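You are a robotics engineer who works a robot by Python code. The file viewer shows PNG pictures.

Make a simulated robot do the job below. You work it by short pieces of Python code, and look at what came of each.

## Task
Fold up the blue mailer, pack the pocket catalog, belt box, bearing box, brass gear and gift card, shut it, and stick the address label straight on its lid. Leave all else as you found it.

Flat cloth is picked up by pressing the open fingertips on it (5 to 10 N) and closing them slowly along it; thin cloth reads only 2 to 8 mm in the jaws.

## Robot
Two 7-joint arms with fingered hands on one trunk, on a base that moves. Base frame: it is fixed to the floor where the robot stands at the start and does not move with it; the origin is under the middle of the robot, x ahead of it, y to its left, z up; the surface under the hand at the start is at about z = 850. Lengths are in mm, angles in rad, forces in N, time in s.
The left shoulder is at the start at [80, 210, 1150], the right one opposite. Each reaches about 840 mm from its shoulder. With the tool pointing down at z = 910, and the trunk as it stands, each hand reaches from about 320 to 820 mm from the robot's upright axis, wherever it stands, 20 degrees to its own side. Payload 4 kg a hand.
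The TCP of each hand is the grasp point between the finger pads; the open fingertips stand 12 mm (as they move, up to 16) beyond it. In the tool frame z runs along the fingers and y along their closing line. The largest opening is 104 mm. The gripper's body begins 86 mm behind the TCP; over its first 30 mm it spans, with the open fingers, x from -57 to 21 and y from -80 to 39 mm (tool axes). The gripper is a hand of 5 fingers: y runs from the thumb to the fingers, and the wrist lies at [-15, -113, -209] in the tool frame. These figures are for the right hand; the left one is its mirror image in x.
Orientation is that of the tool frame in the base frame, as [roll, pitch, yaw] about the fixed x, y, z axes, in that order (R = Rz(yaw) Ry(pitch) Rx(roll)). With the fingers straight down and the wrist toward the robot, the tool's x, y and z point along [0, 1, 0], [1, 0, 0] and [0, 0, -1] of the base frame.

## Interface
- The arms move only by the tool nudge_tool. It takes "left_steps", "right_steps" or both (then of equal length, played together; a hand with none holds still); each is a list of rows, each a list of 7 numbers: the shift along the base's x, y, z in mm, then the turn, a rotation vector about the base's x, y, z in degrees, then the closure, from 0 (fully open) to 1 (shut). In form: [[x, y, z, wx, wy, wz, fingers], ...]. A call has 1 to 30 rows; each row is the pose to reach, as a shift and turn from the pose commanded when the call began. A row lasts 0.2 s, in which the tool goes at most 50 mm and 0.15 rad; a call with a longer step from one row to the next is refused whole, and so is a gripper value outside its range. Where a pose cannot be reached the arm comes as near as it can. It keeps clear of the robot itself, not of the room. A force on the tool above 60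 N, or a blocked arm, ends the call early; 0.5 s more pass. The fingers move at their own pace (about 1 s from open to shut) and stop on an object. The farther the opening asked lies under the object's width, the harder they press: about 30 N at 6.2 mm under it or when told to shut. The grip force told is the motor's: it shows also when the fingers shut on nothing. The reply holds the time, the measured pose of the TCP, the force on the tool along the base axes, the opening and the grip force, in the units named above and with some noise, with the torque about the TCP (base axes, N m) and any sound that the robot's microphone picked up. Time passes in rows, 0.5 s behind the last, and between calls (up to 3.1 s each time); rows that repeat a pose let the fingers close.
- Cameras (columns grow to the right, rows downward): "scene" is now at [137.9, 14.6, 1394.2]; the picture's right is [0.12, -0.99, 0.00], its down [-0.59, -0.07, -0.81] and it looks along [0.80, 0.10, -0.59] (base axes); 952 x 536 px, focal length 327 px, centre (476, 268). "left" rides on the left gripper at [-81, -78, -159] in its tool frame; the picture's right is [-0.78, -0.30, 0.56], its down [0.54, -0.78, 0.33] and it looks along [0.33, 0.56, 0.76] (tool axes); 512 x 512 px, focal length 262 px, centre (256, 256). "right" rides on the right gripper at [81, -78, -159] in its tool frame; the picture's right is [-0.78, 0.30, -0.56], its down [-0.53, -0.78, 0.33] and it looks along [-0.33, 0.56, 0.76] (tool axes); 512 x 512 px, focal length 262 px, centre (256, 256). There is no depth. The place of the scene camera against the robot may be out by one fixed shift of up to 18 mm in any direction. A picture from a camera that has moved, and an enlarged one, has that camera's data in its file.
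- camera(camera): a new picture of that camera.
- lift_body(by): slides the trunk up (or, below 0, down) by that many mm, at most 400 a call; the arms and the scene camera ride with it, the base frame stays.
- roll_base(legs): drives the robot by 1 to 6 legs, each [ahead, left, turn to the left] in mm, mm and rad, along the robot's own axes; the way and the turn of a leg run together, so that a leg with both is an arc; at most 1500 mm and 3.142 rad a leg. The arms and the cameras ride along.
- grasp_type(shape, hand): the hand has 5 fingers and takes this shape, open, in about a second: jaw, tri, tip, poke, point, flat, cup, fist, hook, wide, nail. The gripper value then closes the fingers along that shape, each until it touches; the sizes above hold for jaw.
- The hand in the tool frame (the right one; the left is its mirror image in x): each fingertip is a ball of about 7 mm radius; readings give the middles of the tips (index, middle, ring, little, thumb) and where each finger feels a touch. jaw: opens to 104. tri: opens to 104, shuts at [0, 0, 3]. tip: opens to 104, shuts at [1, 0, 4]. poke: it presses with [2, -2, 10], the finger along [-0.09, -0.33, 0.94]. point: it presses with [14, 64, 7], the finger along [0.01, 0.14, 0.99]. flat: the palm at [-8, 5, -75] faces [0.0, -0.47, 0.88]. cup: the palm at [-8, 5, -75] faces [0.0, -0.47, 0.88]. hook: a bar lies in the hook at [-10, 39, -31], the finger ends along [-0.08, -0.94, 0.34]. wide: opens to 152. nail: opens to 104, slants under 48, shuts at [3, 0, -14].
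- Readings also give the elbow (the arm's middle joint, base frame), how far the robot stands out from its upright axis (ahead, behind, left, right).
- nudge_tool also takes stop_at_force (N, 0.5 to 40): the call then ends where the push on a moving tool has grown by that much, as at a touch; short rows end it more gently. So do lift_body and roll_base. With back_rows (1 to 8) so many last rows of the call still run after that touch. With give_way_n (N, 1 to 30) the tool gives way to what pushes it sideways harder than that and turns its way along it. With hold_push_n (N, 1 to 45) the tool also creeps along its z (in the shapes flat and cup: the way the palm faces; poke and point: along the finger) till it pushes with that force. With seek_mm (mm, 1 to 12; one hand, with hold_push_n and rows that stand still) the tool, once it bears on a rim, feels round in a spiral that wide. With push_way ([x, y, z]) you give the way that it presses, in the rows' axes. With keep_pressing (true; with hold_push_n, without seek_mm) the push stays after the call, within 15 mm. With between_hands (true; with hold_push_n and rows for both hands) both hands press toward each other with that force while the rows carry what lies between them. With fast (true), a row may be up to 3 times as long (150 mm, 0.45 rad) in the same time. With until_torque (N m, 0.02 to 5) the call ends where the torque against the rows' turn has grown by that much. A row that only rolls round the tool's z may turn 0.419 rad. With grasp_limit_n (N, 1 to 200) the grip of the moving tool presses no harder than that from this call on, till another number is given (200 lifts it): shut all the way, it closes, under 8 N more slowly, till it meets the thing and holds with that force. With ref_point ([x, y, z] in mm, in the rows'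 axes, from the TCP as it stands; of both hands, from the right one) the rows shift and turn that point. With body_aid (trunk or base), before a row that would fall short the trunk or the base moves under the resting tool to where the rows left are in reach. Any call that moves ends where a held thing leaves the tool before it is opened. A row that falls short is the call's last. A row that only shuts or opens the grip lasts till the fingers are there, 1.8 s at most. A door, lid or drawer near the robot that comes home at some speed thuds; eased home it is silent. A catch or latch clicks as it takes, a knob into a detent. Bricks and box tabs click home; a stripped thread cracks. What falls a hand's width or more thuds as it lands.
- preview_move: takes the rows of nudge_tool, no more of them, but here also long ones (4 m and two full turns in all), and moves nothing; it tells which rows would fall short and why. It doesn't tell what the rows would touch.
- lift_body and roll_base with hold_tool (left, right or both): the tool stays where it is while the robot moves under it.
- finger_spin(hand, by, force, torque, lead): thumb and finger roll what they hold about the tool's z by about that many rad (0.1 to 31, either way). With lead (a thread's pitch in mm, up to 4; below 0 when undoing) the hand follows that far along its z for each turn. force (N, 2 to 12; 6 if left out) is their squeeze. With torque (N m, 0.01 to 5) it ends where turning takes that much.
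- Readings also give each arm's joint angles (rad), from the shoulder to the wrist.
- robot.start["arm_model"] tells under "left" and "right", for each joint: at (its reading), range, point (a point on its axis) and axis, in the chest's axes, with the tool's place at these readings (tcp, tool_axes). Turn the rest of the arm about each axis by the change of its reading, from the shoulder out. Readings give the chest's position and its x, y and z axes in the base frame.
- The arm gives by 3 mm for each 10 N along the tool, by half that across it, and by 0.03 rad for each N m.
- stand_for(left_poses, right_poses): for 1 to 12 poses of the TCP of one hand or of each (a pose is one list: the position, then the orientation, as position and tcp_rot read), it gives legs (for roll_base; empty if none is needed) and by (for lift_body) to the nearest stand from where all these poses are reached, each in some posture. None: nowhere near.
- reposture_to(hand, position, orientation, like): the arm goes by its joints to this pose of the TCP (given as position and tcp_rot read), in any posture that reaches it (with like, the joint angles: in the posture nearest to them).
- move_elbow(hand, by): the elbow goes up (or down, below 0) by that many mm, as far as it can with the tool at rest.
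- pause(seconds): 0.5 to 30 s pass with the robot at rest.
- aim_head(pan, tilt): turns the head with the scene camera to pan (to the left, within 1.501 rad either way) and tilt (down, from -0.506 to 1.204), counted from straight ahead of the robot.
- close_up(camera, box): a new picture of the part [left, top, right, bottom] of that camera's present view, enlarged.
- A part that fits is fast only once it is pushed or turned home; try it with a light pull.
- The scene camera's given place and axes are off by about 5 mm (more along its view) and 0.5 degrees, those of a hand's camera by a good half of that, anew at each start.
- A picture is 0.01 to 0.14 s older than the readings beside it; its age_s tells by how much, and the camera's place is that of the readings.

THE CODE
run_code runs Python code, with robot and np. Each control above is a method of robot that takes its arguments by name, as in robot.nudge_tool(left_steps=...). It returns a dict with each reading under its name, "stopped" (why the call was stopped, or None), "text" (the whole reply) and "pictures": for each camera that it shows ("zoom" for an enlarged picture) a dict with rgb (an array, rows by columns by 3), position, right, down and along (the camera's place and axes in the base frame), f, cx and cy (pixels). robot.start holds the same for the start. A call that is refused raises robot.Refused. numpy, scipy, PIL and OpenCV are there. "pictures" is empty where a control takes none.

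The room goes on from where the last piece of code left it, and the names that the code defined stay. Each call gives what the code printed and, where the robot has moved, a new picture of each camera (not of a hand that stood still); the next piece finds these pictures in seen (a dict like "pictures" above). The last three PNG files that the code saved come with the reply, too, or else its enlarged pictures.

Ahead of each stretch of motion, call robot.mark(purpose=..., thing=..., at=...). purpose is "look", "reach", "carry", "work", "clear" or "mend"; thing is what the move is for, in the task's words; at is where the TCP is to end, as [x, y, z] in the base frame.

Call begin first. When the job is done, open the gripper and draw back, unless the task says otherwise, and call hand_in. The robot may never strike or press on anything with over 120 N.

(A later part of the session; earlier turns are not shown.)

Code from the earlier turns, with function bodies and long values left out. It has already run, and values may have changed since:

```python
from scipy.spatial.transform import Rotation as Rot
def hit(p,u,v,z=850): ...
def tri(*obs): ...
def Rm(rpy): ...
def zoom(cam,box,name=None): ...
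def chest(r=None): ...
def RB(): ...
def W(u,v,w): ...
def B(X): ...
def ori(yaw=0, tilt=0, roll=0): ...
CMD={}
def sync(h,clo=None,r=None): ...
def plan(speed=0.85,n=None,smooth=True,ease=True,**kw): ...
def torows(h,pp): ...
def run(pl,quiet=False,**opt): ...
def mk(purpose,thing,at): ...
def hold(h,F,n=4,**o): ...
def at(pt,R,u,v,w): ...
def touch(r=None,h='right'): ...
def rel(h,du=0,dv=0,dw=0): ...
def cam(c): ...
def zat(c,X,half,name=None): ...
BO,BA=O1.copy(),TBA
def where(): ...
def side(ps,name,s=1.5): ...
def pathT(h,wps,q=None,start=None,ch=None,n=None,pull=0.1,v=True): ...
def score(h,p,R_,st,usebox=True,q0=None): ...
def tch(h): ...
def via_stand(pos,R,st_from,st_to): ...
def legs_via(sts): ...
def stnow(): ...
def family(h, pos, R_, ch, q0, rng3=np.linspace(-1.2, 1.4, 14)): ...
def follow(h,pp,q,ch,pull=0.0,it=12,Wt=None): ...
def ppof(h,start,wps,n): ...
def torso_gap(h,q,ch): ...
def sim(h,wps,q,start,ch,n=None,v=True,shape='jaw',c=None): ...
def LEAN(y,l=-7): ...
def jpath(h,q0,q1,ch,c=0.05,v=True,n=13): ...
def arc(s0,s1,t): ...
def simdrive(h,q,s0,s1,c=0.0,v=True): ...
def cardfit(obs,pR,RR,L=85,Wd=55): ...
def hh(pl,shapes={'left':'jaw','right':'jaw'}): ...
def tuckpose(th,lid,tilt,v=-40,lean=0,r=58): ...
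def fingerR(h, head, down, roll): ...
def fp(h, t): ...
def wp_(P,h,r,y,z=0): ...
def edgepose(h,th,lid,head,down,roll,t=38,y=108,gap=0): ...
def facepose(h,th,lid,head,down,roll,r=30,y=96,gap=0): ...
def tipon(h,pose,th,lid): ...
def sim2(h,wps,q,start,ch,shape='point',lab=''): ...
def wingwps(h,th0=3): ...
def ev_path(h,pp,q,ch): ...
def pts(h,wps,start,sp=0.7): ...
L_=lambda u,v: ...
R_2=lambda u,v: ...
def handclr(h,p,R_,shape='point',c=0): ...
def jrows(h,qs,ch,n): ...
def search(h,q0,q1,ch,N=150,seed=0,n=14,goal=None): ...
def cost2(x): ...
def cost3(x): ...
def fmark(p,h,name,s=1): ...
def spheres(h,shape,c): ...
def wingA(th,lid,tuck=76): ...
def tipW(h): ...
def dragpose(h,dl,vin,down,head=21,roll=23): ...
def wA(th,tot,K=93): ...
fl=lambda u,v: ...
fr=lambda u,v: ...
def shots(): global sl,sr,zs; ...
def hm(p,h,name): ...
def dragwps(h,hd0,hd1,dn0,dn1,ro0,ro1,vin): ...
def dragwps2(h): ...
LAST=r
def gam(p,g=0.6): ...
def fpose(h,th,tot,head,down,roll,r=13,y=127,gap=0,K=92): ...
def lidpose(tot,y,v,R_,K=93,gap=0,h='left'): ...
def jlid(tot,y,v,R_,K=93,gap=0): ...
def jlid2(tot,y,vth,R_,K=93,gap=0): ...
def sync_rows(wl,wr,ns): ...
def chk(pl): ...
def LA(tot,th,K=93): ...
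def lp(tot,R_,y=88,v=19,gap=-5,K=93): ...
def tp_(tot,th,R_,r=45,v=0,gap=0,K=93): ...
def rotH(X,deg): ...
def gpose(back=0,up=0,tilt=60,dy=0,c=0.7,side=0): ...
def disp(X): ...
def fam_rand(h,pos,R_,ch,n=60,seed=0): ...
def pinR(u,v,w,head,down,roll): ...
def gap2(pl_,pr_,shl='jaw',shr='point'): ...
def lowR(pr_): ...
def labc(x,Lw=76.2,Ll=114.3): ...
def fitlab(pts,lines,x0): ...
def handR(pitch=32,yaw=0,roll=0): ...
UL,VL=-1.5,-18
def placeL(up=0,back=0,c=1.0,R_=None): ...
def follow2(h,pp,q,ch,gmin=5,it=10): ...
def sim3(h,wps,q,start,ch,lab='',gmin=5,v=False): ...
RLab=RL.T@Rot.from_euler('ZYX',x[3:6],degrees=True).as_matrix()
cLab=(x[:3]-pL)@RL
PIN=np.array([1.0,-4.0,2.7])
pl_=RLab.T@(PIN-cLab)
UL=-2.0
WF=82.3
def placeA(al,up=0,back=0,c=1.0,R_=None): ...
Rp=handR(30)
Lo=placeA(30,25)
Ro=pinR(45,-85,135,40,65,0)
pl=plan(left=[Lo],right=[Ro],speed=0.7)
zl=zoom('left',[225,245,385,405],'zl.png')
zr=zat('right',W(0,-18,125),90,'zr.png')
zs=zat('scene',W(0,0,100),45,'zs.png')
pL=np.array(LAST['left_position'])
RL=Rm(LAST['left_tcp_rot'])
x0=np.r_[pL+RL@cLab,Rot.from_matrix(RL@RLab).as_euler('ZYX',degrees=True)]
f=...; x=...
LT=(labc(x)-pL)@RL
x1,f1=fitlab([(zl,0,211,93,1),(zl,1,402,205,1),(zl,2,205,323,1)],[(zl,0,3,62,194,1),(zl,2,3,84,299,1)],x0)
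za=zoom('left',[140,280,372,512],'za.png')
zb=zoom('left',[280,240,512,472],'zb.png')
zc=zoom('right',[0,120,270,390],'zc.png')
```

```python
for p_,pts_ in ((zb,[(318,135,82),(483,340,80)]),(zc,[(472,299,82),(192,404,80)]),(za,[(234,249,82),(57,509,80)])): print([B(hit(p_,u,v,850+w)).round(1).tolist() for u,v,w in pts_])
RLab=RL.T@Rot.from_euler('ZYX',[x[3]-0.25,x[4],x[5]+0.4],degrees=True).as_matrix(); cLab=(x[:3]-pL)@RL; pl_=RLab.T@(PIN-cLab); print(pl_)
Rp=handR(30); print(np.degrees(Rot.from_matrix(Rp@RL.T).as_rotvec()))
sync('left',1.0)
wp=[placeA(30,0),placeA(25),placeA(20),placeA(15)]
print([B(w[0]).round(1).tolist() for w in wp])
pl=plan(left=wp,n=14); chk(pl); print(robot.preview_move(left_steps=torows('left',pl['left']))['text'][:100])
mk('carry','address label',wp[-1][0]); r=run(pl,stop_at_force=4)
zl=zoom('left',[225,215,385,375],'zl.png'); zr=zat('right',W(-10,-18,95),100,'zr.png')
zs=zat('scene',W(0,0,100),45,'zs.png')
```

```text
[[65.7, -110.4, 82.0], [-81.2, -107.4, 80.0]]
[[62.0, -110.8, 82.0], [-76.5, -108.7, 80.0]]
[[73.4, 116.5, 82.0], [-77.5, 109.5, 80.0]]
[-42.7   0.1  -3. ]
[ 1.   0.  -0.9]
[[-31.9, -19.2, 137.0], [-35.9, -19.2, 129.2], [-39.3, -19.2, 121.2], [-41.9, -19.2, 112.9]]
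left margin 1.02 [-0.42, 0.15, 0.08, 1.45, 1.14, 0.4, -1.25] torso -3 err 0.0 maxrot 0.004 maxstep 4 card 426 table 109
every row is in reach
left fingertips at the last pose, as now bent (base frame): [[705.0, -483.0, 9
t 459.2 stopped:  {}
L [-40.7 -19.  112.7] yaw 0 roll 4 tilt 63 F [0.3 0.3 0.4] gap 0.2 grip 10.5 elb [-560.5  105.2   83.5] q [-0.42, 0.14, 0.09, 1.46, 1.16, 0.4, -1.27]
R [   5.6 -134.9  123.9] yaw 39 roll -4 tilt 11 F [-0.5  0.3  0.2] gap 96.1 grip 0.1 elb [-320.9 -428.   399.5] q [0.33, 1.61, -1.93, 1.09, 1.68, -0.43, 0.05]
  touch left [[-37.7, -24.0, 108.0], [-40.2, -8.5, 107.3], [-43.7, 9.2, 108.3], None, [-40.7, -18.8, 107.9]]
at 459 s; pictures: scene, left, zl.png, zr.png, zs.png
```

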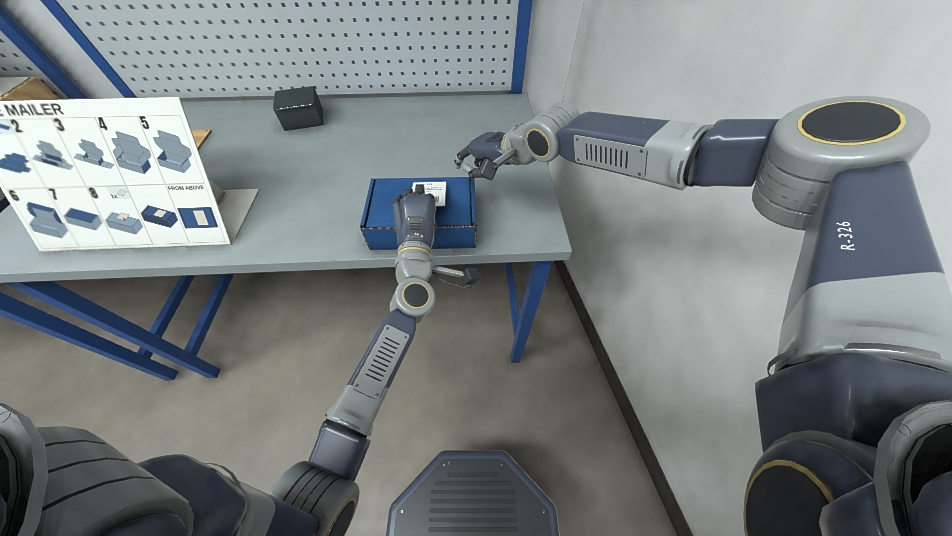

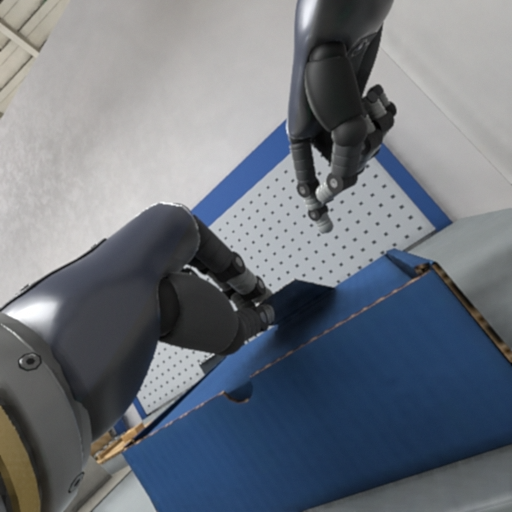

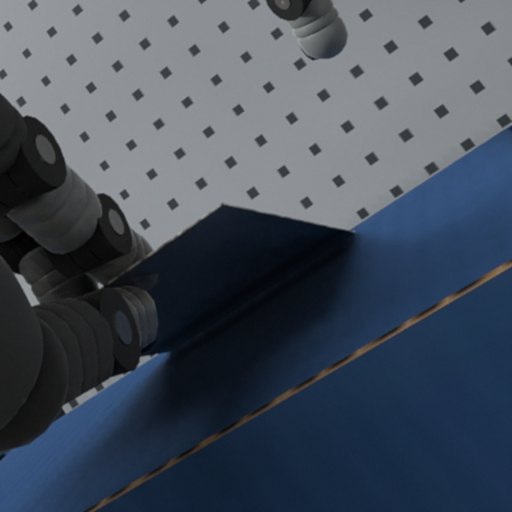

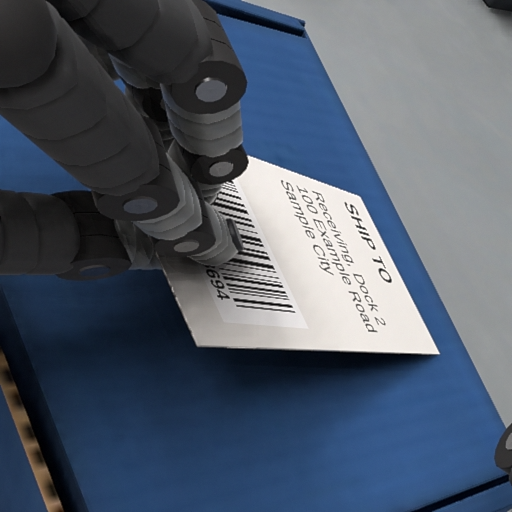

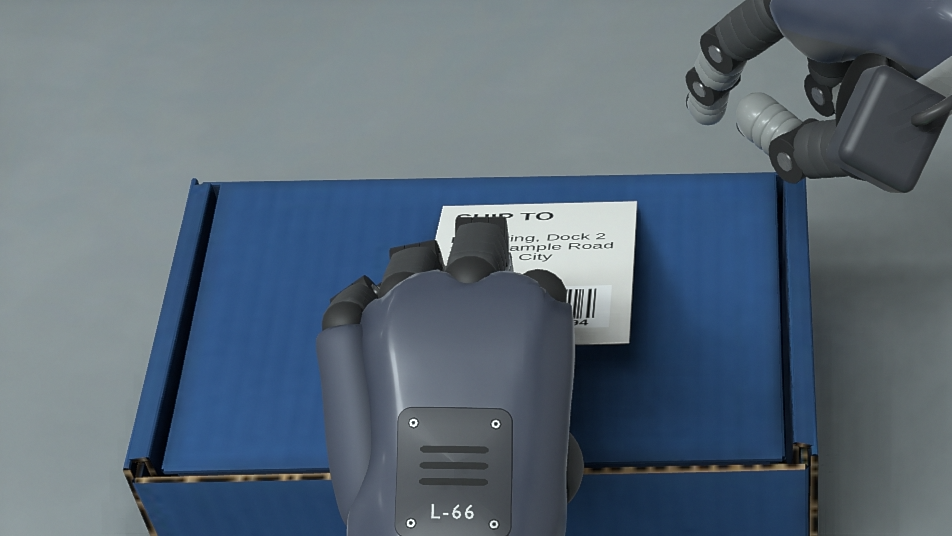

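```python
zs=zoom('scene',[400,172,460,212],'zs.png'); print(zs['rgb'].shape)
print(np.array(LAST['left_fingertips'])); pL=np.array(LAST['left_position']);RL=Rm(LAST['left_tcp_rot']); print(B(pL+np.array(LAST['left_fingertips'])@RL.T).round(1)); print(B(tipW('right')))
for c in (1.0,0.93,0.85,0.75):
    n,s_=spheres('left','jaw',c); X=B(pL+s_[:,:3]@RL.T); print(c,[(k,X[n.index(k)].round().tolist()) for k in ('ttip','tIP','tpr','itip','mtip','rtip') if k in n])
```

```text
(536, 952, 3)
[[ -5.4   1.4   3.3]
 [ 10.2   0.7   2.1]
 [ 26.8  -1.   -0.8]
 [ 43.2   1.5 -12. ]
 [  0.5 -10.4   2.5]]
[[-37.1 -24.3 112.1]
 [-38.6  -8.8 113. ]
 [-42.1   7.8 113.8]
 [-51.   23.6 122.2]
 [-43.2 -17.9 102.4]]
[ 44.5 -85.2 135.3]
1.0 [('ttip', [-42.0, -18.0, 104.0]), ('tIP', [-67.0, -19.0, 110.0]), ('tpr', [-83.0, -19.0, 112.0]), ('itip', [-34.0, -25.0, 117.0]), ('mtip', [-34.0, -8.0, 118.0]), ('rtip', [-38.0, 9.0, 121.0])]
0.93 [('ttip', [-43.0, -18.0, 101.0]), ('tIP', [-68.0, -19.0, 108.0]), ('tpr', [-84.0, -19.0, 110.0]), ('itip', [-32.0, -25.0, 120.0]), ('mtip', [-32.0, -8.0, 121.0]), ('rtip', [-36.0, 8.0, 124.0])]
0.85 [('ttip', [-45.0, -18.0, 97.0]), ('tIP', [-70.0, -19.0, 104.0]), ('tpr', [-85.0, -19.0, 107.0]), ('itip', [-30.0, -26.0, 124.0]), ('mtip', [-31.0, -9.0, 125.0]), ('rtip', [-34.0, 8.0, 128.0])]
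0.75 [('ttip', [-48.0, -18.0, 93.0]), ('tIP', [-72.0, -18.0, 101.0]), ('tpr', [-87.0, -19.0, 104.0]), ('itip', [-28.0, -26.0, 128.0]), ('mtip', [-28.0, -9.0, 129.0]), ('rtip', [-32.0, 8.0, 132.0])]
at 459 s; pictures: zs.png
```

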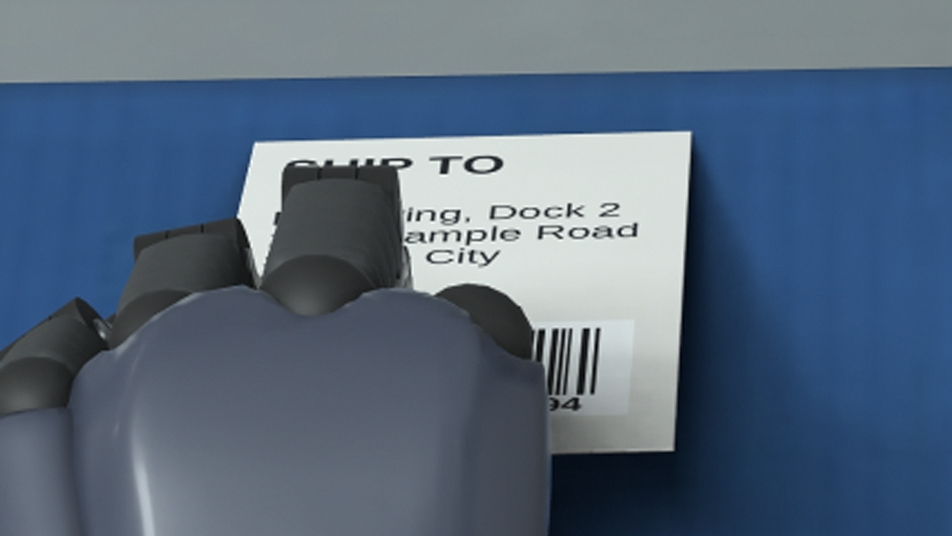

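```python
a=B(hit(zs,255,142,932.2)); b=B(hit(zs,692,131,932.2)); c=B(hit(zs,0,83,932.2)); d=B(hit(zs,952,67,932.2))
ang=lambda a,b: np.degrees(np.arctan2(b[0]-a[0],a[1]-b[1]))
print(a,b,np.linalg.norm(a-b),ang(a,b),'hinge',c,d,ang(c,d))
x,f=fitlab([(zl,0,222,204,.6),(zl,1,355,233,.6),(zr,0,197,346,.6),(zr,1,439,355,.6),(zr,2,360,197,.6),(zs,0,674,451,.6),(zs,1,692,131,.6),(zs,2,255,142,.6)],[(zr,0,3,160,262,.6)],np.r_[W(0,-18,97),np.degrees(BA),15,0])
print(B(labc(x)).round(1),x[3]-np.degrees(BA),x[4:],f.round(1))
```

```text
[58.4 20.6 82.2] [ 59.7 -55.2  82.2] 75.76650767811867 0.9637035050221655 hinge [75.2 66.4 82.2] [  76.  -100.8   82.2] 0.2717064540356252
[[-50.4 -55.4 111.3]
 [ 60.  -55.   81.7]
 [ 59.8  21.2  81.7]
 [-50.6  20.8 111.4]] 0.1721185843419697 [15.  0.] [ 0.8 -0.2  0.7 -0.5 -0.2 -0.3 -0.2 -0.3 -0.4  0.1 -0.4 -0.3 -0.1  0.1 -0.3 -0.3  0.1]
at 459 s; pictures: none, as the robot has not moved
```

```python
xl=x.copy()
def labgap(pr_,xl,k=4):
    p,R_,c=pr_; n,s=spheres('right','point',c); X=p+s[:,:3]@R_.T; Rl=Rot.from_euler('ZYX',xl[3:6],degrees=True).as_matrix(); L=(X-xl[:3])@Rl
    d=np.linalg.norm(np.maximum(np.abs(L)-[57.15,38.1,0],0),axis=1)-s[:,3]; return [(n[i],round(d[i]),B(X[i]).round().tolist()) for i in np.argsort(d)[:k]]
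qR=np.array(LAST['right_joint angles']); ch=chest()
for hd,dn,rl,v in [(40,65,0,-18),(40,65,0,-28),(45,72,0,-22),(48,70,0,-25),(45,70,-10,-22),(45,70,10,-22)]:
    P2=pinR(53,v,90,hd,dn,rl); print(hd,dn,rl,v,'gap',round(gap2(CMD['left'],P2)),labgap(P2,xl,3),lowR(P2)[1])
    sim2('right',[pinR(53,v,105,hd,dn,rl),P2],qR,CMD['right'],ch)
```

```text
40 65 0 -18 gap 23 [('itip', -1, [53.0, -18.0, 90.0]), ('tIP', -1, [4.0, -48.0, 106.0]), ('tMP', 9, [-17.0, -67.0, 124.0])] ('tIP', 96)
     r card 492 table 129 box 50 margin 0.56 torso 83 err 0.0 dqmax 0.08 sum 0.8 [0.09, 1.51, -1.98, 0.87, 1.63, -0.39, 0.12] elb [-206. -448.  370.]
40 65 0 -28 gap 29 [('itip', -1, [53.0, -28.0, 90.0]), ('tIP', 0, [4.0, -58.0, 106.0]), ('ttip', 9, [21.0, -47.0, 110.0])] ('tIP', 96)
     r card 502 table 129 box 49 margin 0.56 torso 85 err 0.0 dqmax 0.07 sum 0.8 [0.12, 1.51, -1.97, 0.88, 1.64, -0.39, 0.09] elb [-208. -456.  370.]
45 72 0 -22 gap 34 [('itip', -1, [53.0, -22.0, 90.0]), ('tIP', 7, [9.0, -55.0, 113.0]), ('ttip', 14, [25.0, -42.0, 115.0])] ('iDIP', 100)
     r card 492 table 140 box 60 margin 0.57 torso 80 err 0.0 dqmax 0.13 sum 1.6 [0.04, 1.49, -1.83, 0.69, 1.82, -0.63, -0.26] elb [-204. -433.  360.]
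48 70 0 -25 gap 40 [('itip', -1, [53.0, -25.0, 90.0]), ('tIP', 6, [10.0, -60.0, 111.0]), ('ttip', 13, [25.0, -47.0, 114.0])] ('iDIP', 100)
     r card 500 table 137 box 57 margin 0.58 torso 82 err 0.0 dqmax 0.15 sum 1.8 [0.07, 1.45, -1.77, 0.69, 1.86, -0.62, -0.4] elb [-206. -442.  348.]
45 70 -10 -22 gap 23 [('itip', -1, [53.0, -22.0, 90.0]), ('tIP', 5, [4.0, -48.0, 112.0]), ('ttip', 13, [22.0, -39.0, 114.0])] ('iDIP', 100)
     r card 491 table 136 box 56 margin 0.56 torso 81 err 0.0 dqmax 0.09 sum 0.9 [0.06, 1.53, -1.96, 0.81, 1.71, -0.53, 0.14] elb [-203. -437.  376.]
45 70 10 -22 gap 43 [('itip', -1, [53.0, -22.0, 90.0]), ('tIP', 7, [13.0, -61.0, 111.0]), ('ttip', 13, [27.0, -46.0, 113.0])] ('iDIP', 100)
     r card 497 table 138 box 58 margin 0.58 torso 80 err 0.0 dqmax 0.16 sum 2.3 [0.05, 1.43, -1.71, 0.61, 1.9, -0.67, -0.62] elb [-206. -435.  341.]
at 459 s; pictures: none, as the robot has not moved
```

```python
HD,DN=46,73
Ll=(rel('left',-1.3,0,-6),CMD['left'][1],1.0)
pl=plan(left=[Ll],right=[pinR(53,-35,116,HD,DN,0),pinR(53,-22,100,HD,DN,0)],n=7); chk(pl); print(hh(pl,{'left':'jaw','right':'point'}),[labgap(a,xl,2)[:2] for a in pl['right']][-3:])
mk('reach','address label',pl['right'][-1][0]); r=run(pl)
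print(B(tipW('right')))
zl=zoom('left',[225,215,385,375],'zl.png'); zr=zat('right',W(10,-18,95),100,'zr.png')
zs=zoom('scene',[400,165,480,210],'zs.png')
```

```text
left margin 1.12 [-0.41, 0.14, 0.08, 1.43, 1.1, 0.41, -1.21] torso 6 err 0.0 maxrot 0.000 maxstep 1 card 425 table 103
right margin 0.57 [0.03, 1.5, -1.81, 0.67, 1.85, -0.68, -0.3] torso 79 err 0.0 maxrot 0.044 maxstep 12 card 492 table 151
[76. 69. 61. 54. 48. 42. 38.] [[('itip', 23, [53.0, -33.0, 115.0]), ('tIP', 33, [10.0, -66.0, 139.0])], [('itip', 14, [53.0, -25.0, 106.0]), ('tIP', 23, [10.0, -59.0, 129.0])], [('itip', 9, [53.0, -22.0, 100.0]), ('tIP', 18, [10.0, -55.0, 124.0])]]
t 461.0 stopped:  {}
L [-41.5 -18.2 108.2] yaw 0 roll 4 tilt 63 F [-0.  -0.1  0.7] gap 0.2 grip 10.4 elb [-558.9  105.3   79.7] q [-0.42, 0.14, 0.08, 1.44, 1.12, 0.4, -1.23]
R [ 18.1 -74.7  99.9] yaw 46 roll -4 tilt 3 F [-0.8  0.3 -0.2] gap 96.1 grip 0.0 elb [-299.6 -350.9  368.1] q [0.06, 1.52, -1.83, 0.72, 1.84, -0.67, -0.27]
  touch left [[-39.2, -23.9, 103.2], [-41.3, -8.0, 103.0], [-44.1, 9.9, 104.0], None, [-42.9, -17.5, 103.5]]
[ 52.  -20.2 102.3]
at 461 s; pictures: scene, right, left, zl.png, zr.png, zs.png
```

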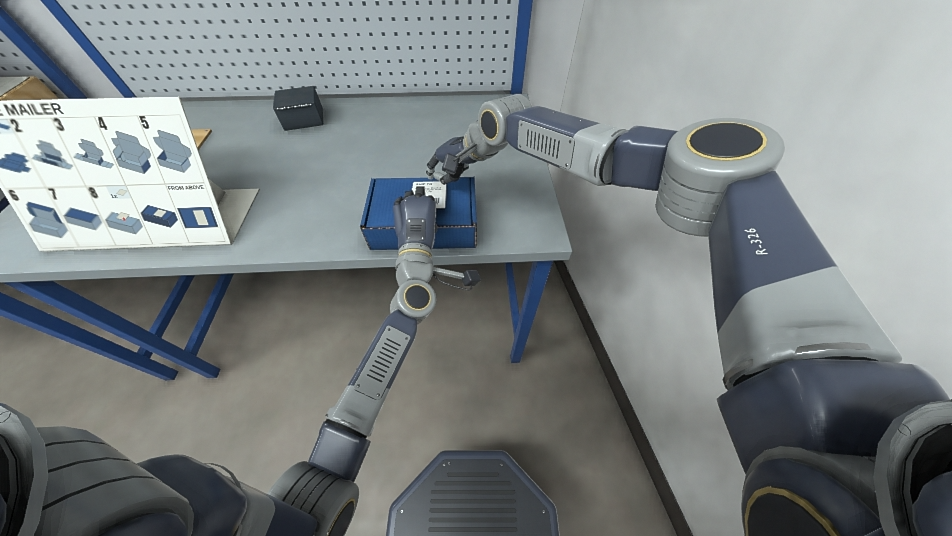

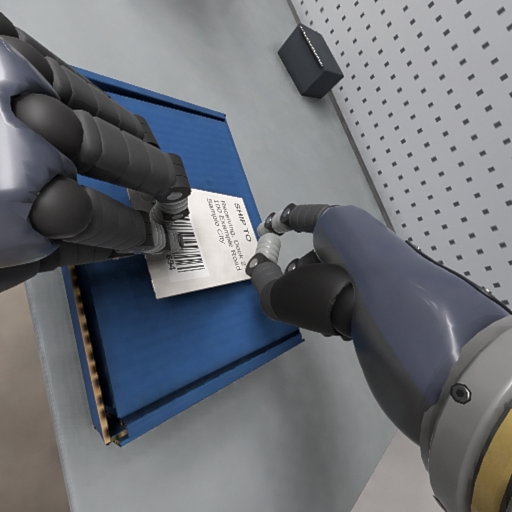

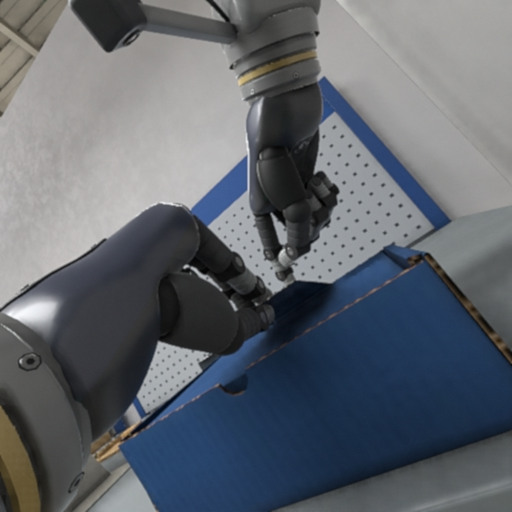

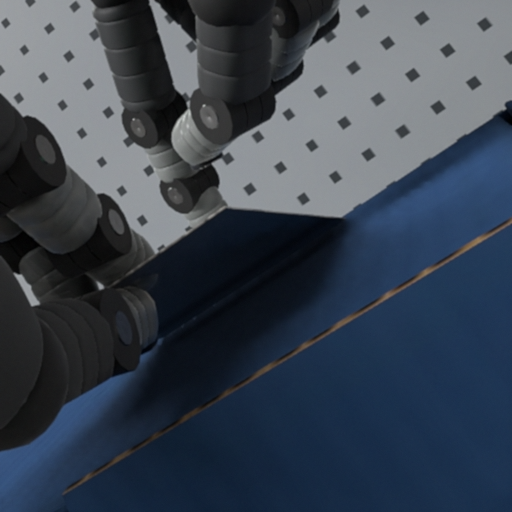

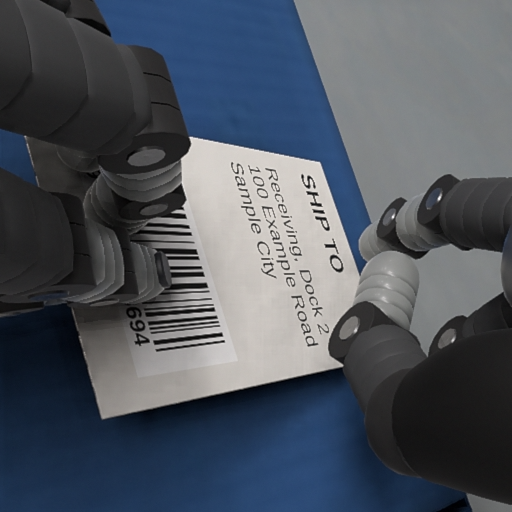

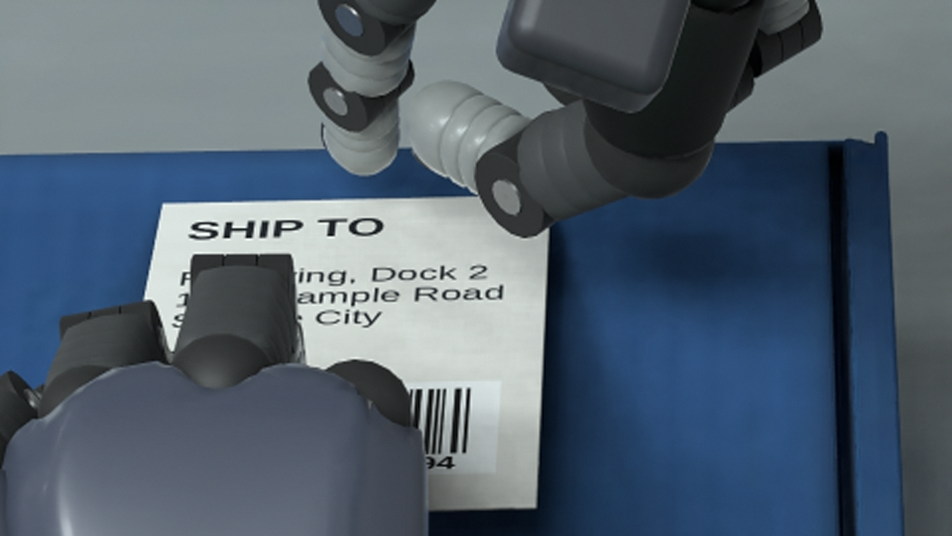

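```python
print(B(hit(zs,362,141,952.3)),B(hit(zs,163,204,932.2)), B(tri((zs,362,141),(zr,381,243))[0]))
sync('right')
e=(rel('right',0.5,0,-15),CMD['right'][1],0.0)
pl=plan(right=[e],n=8,ease=False)
mk('work','address label',e[0]); r=run(pl,stop_at_force=2.5); print(B(tipW('right')),LAST['right_fingertips'][0])
zr=zat('right',W(10,-18,95),100,'zr.png')
zs=zoom('scene',[400,165,480,210],'zs.png')
```

```text
[ 52.6 -20.7 102.3] [59.6 20.5 82.2] [ 56.6 -19.9 100.4]
t 463.1 stopped:  {}
L [-41.6 -18.3 108.6] yaw 0 roll 4 tilt 63 F [-0.5  0.6 -0.5] gap 0.2 grip 10.2 elb [-558.9  105.3   79.7] q [-0.42, 0.14, 0.08, 1.44, 1.13, 0.4, -1.24]
R [ 16.7 -75.4  84.2] yaw 46 roll -4 tilt 3 F [0.3 0.1 1.6] gap 96.1 grip 0.2 elb [-297.4 -350.8  360.4] q [0.05, 1.48, -1.82, 0.7, 1.83, -0.64, -0.28]
  touch left [[-38.2, -23.6, 103.0], [-42.0, -7.8, 103.6], [-44.0, 8.8, 104.9], None, [-43.1, -18.2, 103.6]]
  touch right [[49.4, -19.4, 83.2], None, None, None, None]
[ 50.6 -21.1  87.3] [13.1, 62.7, -0.5]
at 463 s; pictures: scene, right, zr.png, zs.png
```

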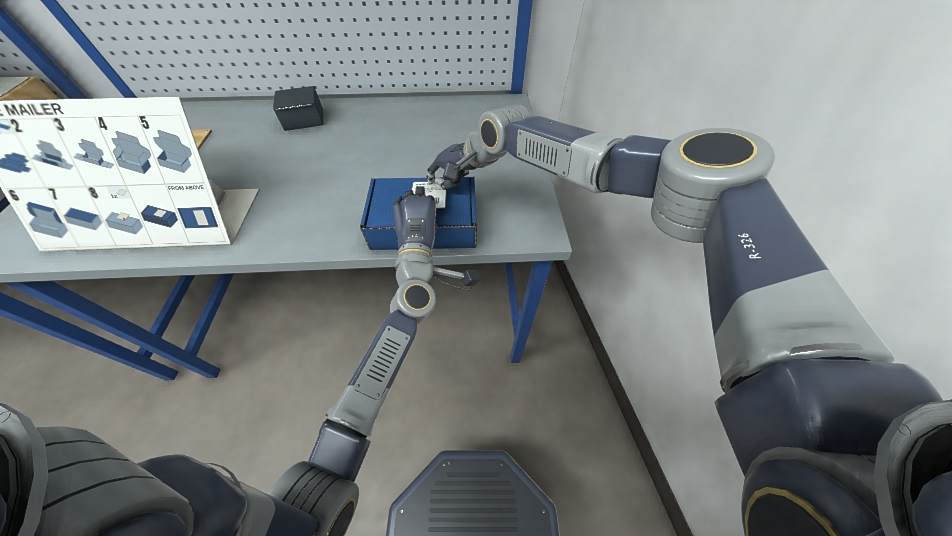

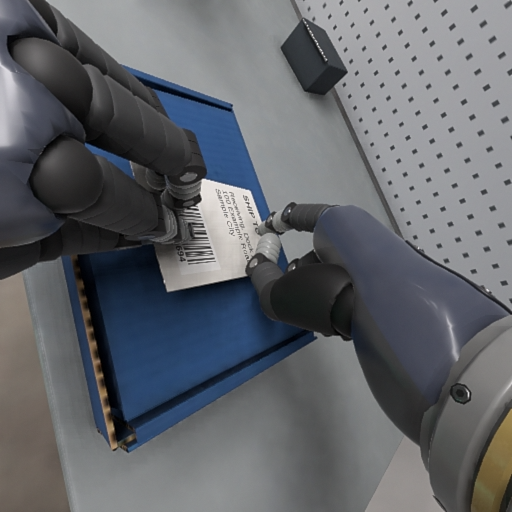

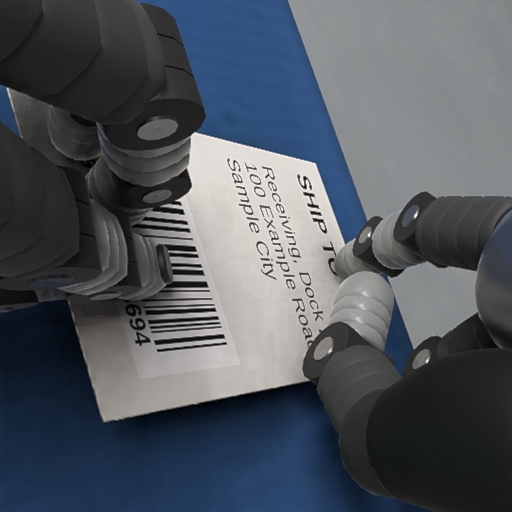

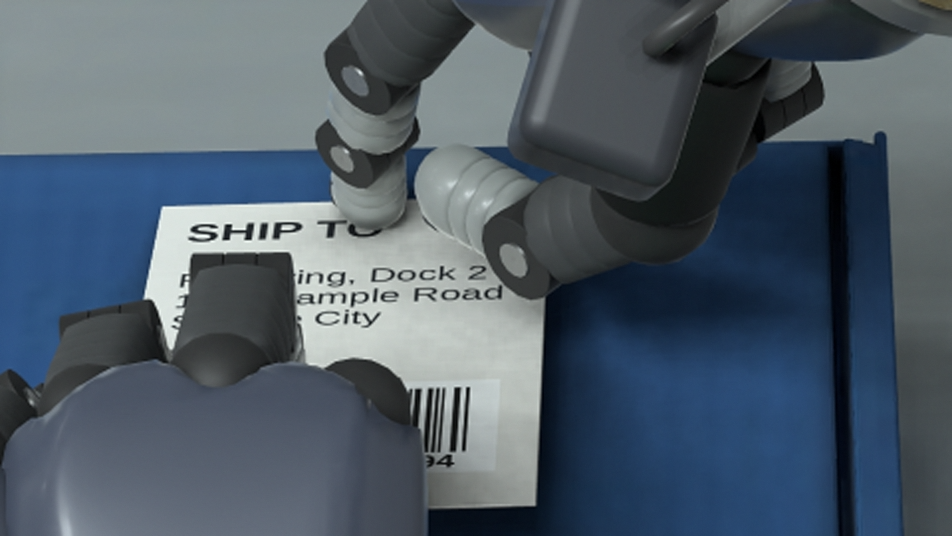

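```python
sync('left'); p0,R0,_=CMD['left']
d=lambda u,w,c:(p0+RB()@np.array([u,0,w]),R0,c)
pl={'left':[d(0,0,0.93),d(0,0,0.86),d(-2,0,0.86),d(-5,0,0.86),d(-9,0,0.86),d(-13,0,0.86),d(-17,0,0.86),d(-21,0,0.86),d(-24,1,0.86)]}
chk(pl); print(robot.preview_move(left_steps=torows('left',pl['left']))['text'][:100])
mk('clear','address label',pl['left'][-1][0]); r=run(pl)
pL=np.array(LAST['left_position']);RL=Rm(LAST['left_tcp_rot']); print(B(pL+np.array(LAST['left_fingertips'])@RL.T).round(1))
zl=zoom('left',[225,215,385,375],'zl.png'); zr=zat('right',W(-10,-18,95),100,'zr.png')
zs=zoom('scene',[390,165,490,221],'zs.png')
```

```text
left margin 1.05 [-0.44, 0.07, 0.08, 1.52, 1.17, 0.43, -1.28] torso 2 err 0.0 maxrot 0.000 maxstep 4 card 424 table 105
every row is in reach
left fingertips at the last pose, as now bent (base frame): [[679.0, -487.0, 9
t 466.4 stopped:  {}
L [-65.6 -19.7 107.2] yaw 0 roll 4 tilt 63 F [-0.4  0.3  0.8] gap 15.9 grip 0.0 elb [-580.5  115.5   79.4] q [-0.45, 0.07, 0.07, 1.52, 1.18, 0.44, -1.28]
R [ 17.9 -75.4  84.6] yaw 46 roll -4 tilt 3 F [-0.3 -0.2  1.4] gap 96.1 grip 0.0 elb [-301.9 -354.2  359.6] q [0.05, 1.48, -1.82, 0.7, 1.83, -0.64, -0.29]
  touch right [[51.2, -21.3, 81.5], None, None, None, None]
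[[-56.  -26.  117.3]
 [-56.   -9.6 118.5]
 [-59.3   6.5 121.7]
 [-69.5  21.8 130.3]
 [-70.9 -18.7  92.8]]
at 466 s; pictures: scene, left, zl.png, zr.png, zs.png
```

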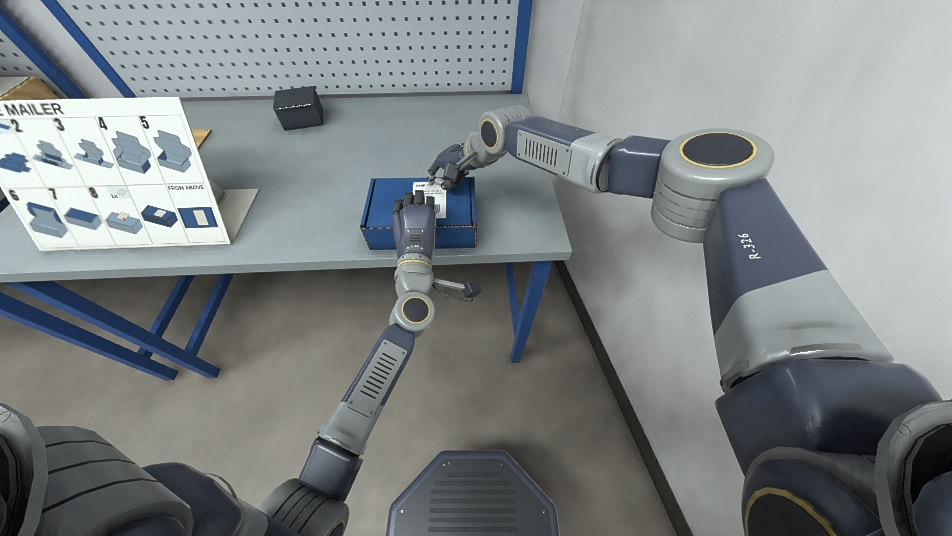

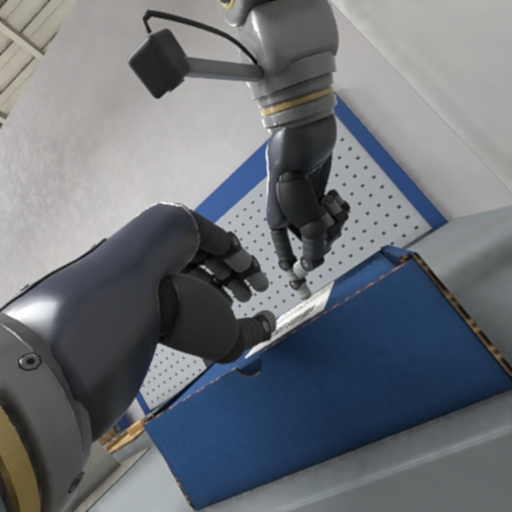

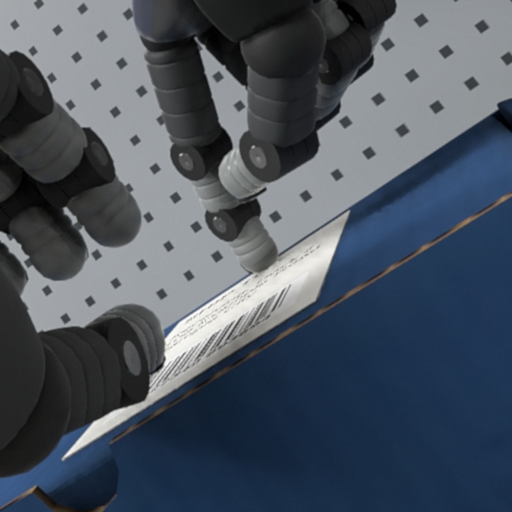

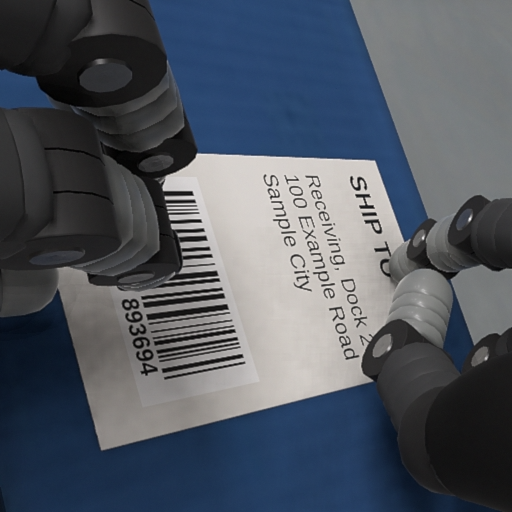

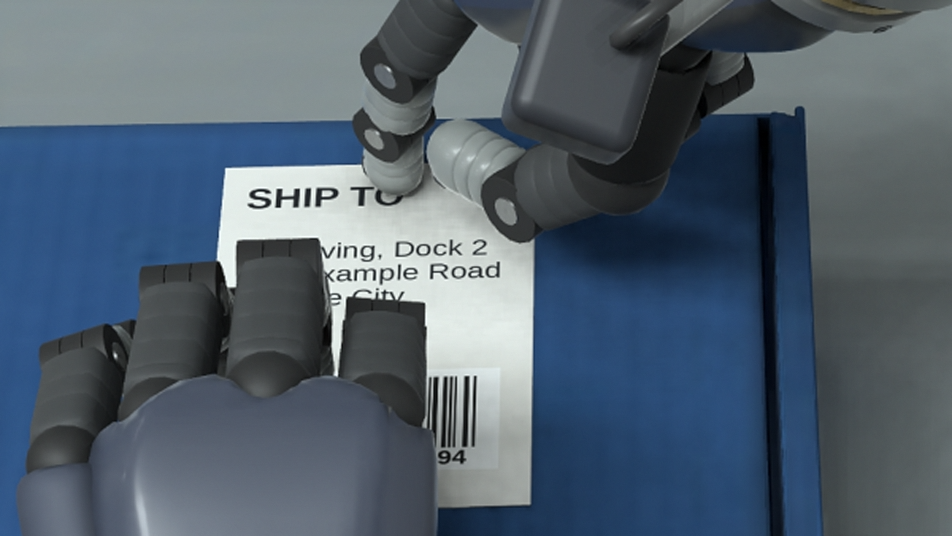

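```python
def lidw(u): return 81.7+(u-60)*(81.7-79.9)/135
def onlid(p,u,v):
    z=81
    for k in range(3): X=B(hit(p,u,v,850+z)); z=lidw(X[0])
    return X
a,b,c=onlid(zs,225,168),onlid(zs,531,505),onlid(zs,535,245); print(a,b,c,'edge',np.degrees(np.arctan2(c[1]-b[1],c[0]-b[0])),'diag',np.linalg.norm(a-b),np.degrees(np.arctan2(a[1]-b[1],a[0]-b[0]))-np.degrees(np.arctan2(76.2,114.3)))
e,f_=onlid(zs,757,120),onlid(zs,771,530); print('lid edge',e,f_,np.degrees(np.arctan2(e[1]-f_[1],e[0]-f_[0])))
a,b=onlid(zr,374,161),onlid(zr,102,450); print(a,b,np.linalg.norm(a-b),np.degrees(np.arctan2(a[1]-b[1],a[0]-b[0]))-np.degrees(np.arctan2(76.2,114.3)))
```

```text
[58.9 20.7 81.7] [-55.9 -56.   80.2] [ 29.6 -55.5  81.3] edge 0.3172565750612088 diag 138.03953114940128 0.04383298048769291
lid edge [  74.  -109.9   81.9] [ -64.8 -109.6   80. ] -0.13581209477677295
[59.7 21.9 81.7] [-55.1 -55.   80.2] 138.07986464567048 0.1259277189854373
at 466 s; pictures: none, as the robot has not moved
```

```python
mk('work','address label',CMD['right'][0]); r=hold('right',8,n=6,push_way=[0,0,-1]); print(B(tipW('right')))
Lc=(W(-130,120,195),ori(12,62),0.0)
wp=[(rel('left',-12,4,30),CMD['left'][1],0.86),(W(-105,50,180),ori(5,62),0.45),Lc]
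pl=plan(left=wp,speed=0.6); chk(pl)
print([round(min(B(p+spheres('left','jaw',c)[1][:,:3]@R_.T)[n_.index('ttip'),2]-8.5,999)) for p,R_,c in pl['left'] for n_ in [spheres('left','jaw',c)[0]]], hh(pl,{'left':'jaw','right':'point'}))
print(robot.preview_move(left_steps=torows('left',pl['left']))['text'][:100])
zr=zat('right',W(-10,-18,95),100,'zr.png')
```

```text
t 467.9 stopped:  {'left_mean force': [0.14, -0.06, -0.14], 'right_mean force': [-1.64, -1.5, 5.42]}
L [-66.  -19.9 107.5] yaw 1 roll 4 tilt 63 F [-0.6  0.7  0. ] gap 15.9 grip 0.1 elb [-579.8  113.4   80.2] q [-0.45, 0.07, 0.07, 1.52, 1.18, 0.44, -1.28]
R [ 17.4 -74.2  81.2] yaw 46 roll -4 tilt 4 F [-2.3 -1.   8.1] gap 96.1 grip 0.1 elb [-296.4 -351.5  358. ] q [0.05, 1.47, -1.81, 0.7, 1.83, -0.63, -0.3]
  touch right [[51.0, -14.7, 79.2], None, None, None, None]
[ 50.3 -18.7  84.8]
left margin 0.55 [-0.35, -0.15, 0.23, 2.01, 1.92, 0.39, -1.97] torso 2 err 0.0 maxrot 0.038 maxstep 31 card 372 table 124
[98, 116, 127, 135, 138, 138, 137, 135, 132] [ 31.  24.  31.  57.  84. 106. 127. 139. 142.]
every row is in reach
left fingertips at the last pose, as now bent (base frame): [[605.0, -355.0, 1
at 468 s; pictures: scene, zr.png
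```

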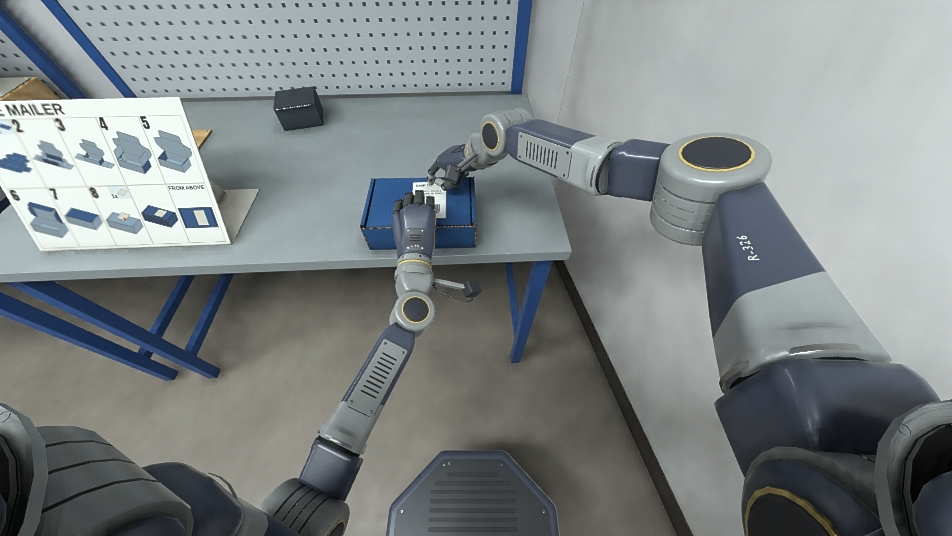

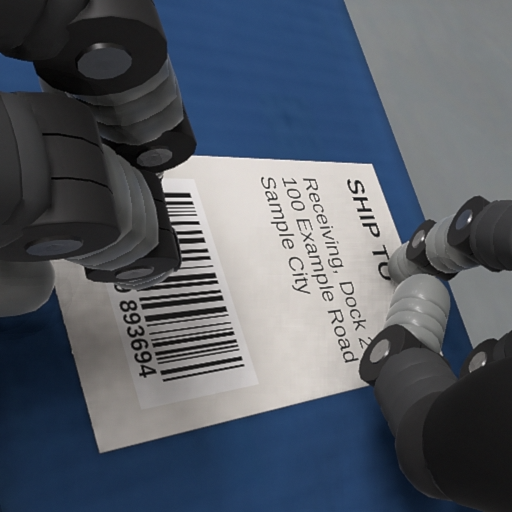

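```python
wp=[(rel('left',-12,10,26),CMD['left'][1],0.86),(W(-100,55,175),ori(5,62),0.45),(W(-115,130,190),ori(12,62),0.0)]
pl=plan(left=wp,speed=0.6); chk(pl); print(hh(pl,{'left':'jaw','right':'point'}))
mk('clear','address label',wp[-1][0]); r=run(pl)
zr=zat('right',W(-10,-18,95),110,'zr.png')
zs=zoom('scene',[355,165,485,238],'zs.png')
```

```text
left margin 0.60 [-0.32, -0.11, 0.26, 1.96, 1.96, 0.34, -2.0] torso 3 err 0.0 maxrot 0.043 maxstep 32 card 355 table 125
[ 33.  32.  48.  77. 102. 125. 131. 134.]
t 470.3 stopped:  {}
L [-114.7  129.9  188.2] yaw 12 roll 0 tilt 62 F [-0.3 -0.4 -0.5] gap 103.7 grip 0.0 elb [-631.8  130.3   88.4] q [-0.3, -0.12, 0.23, 1.96, 1.89, 0.35, -1.93]
R [ 17.2 -73.6  81.4] yaw 46 roll -3 tilt 4 F [-2.9 -1.3  6.9] gap 0.0 grip 0.1 elb [-296.4 -351.5  358. ] q [0.05, 1.47, -1.81, 0.7, 1.83, -0.63, -0.3]
  touch right [[50.8, -15.6, 80.1], None, None, None, None]
at 470 s; pictures: scene, right, left, zr.png, zs.png
```

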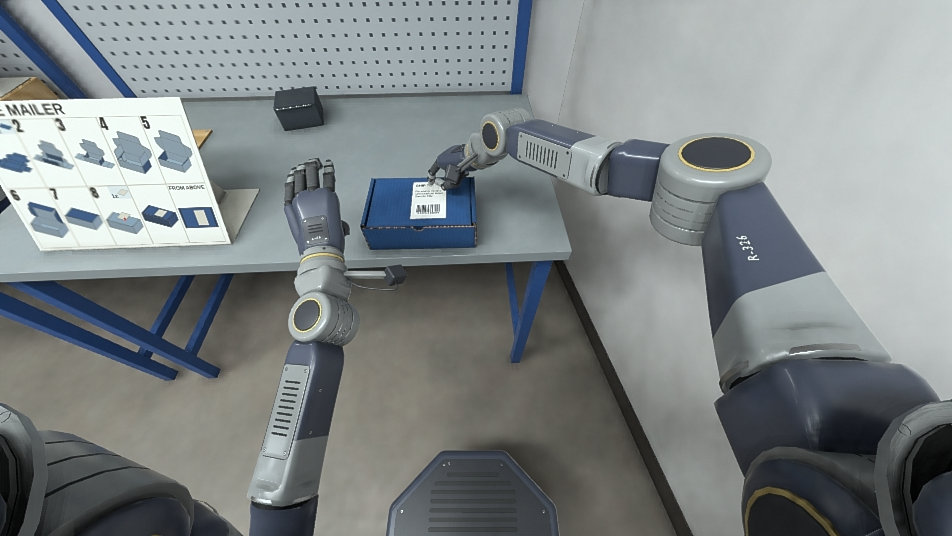

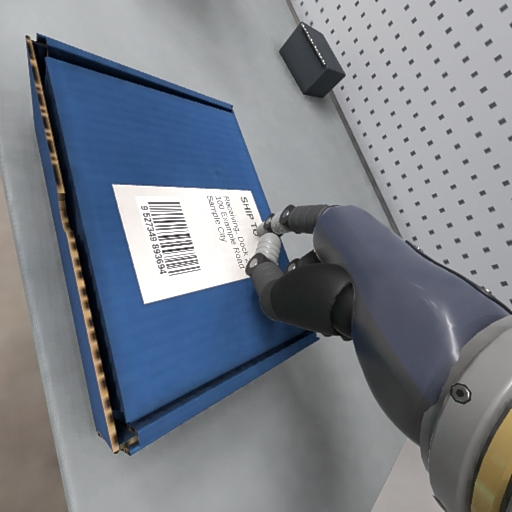

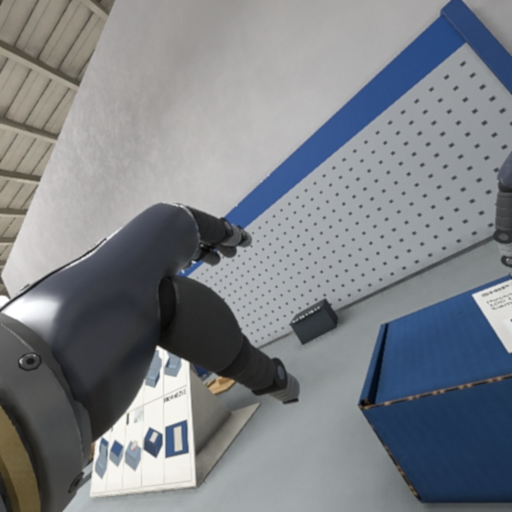

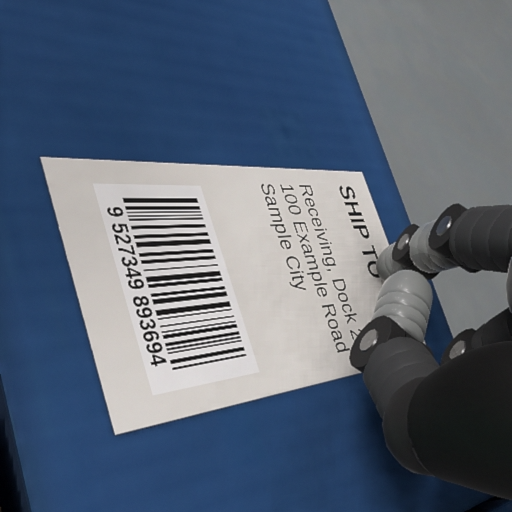

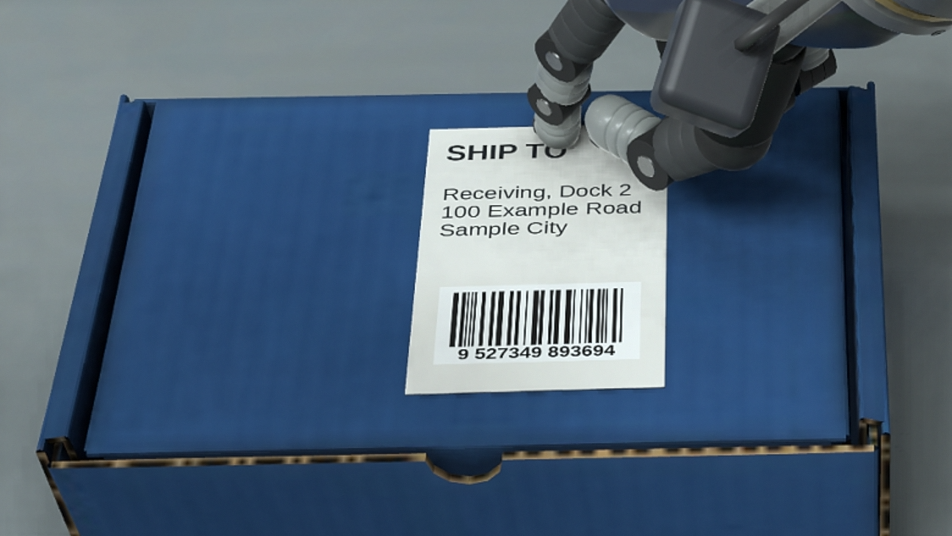

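```python
def press(u,v,deep=6.5,hop=12):
    t=B(tipW('right')); z=lidw(u)+7.3
    wp=[pinR(t[0],t[1],lidw(t[0])+7.3+hop*0.5,HD,DN,0),pinR((t[0]+u)/2,(t[1]+v)/2,z+hop,HD,DN,0),pinR(u,v,z+3,HD,DN,0)]
    pl=plan(right=wp,n=5); pl['right']+= [pinR(u,v,z-d_,HD,DN,0) for d_ in (1,deep*0.65,deep,deep,deep)]
    chk(pl); mk('work','address label',pl['right'][-1][0]); r=run(pl,quiet=True)
    print('t',r['t'],r['stopped'],'tip',B(tipW('right')).round(1),'F',r.get('right_mean force'),touch(r,'right')); return r
r=press(2,-18)
zr=zat('right',W(0,-18,85),130,'zr.png')
zs=zoom('scene',[355,165,485,238],'zs.png')
```

```text
right margin 0.59 [0.13, 1.55, -1.95, 0.98, 1.7, -0.55, 0.01] torso 79 err 0.0 maxrot 0.012 maxstep 21 card 489 table 133
  .. {'left_mean force': [0.47, -0.07, -0.47], 'right_mean force': [-2.65, -2.8, 8.76]}
t 472.4 None tip [  0.6 -18.   84.2] F [-2.65, -2.8, 8.76] [[1.5, -13.8, 78.4], None, None, None, None]
at 472 s; pictures: scene, right, zr.png, zs.png
```

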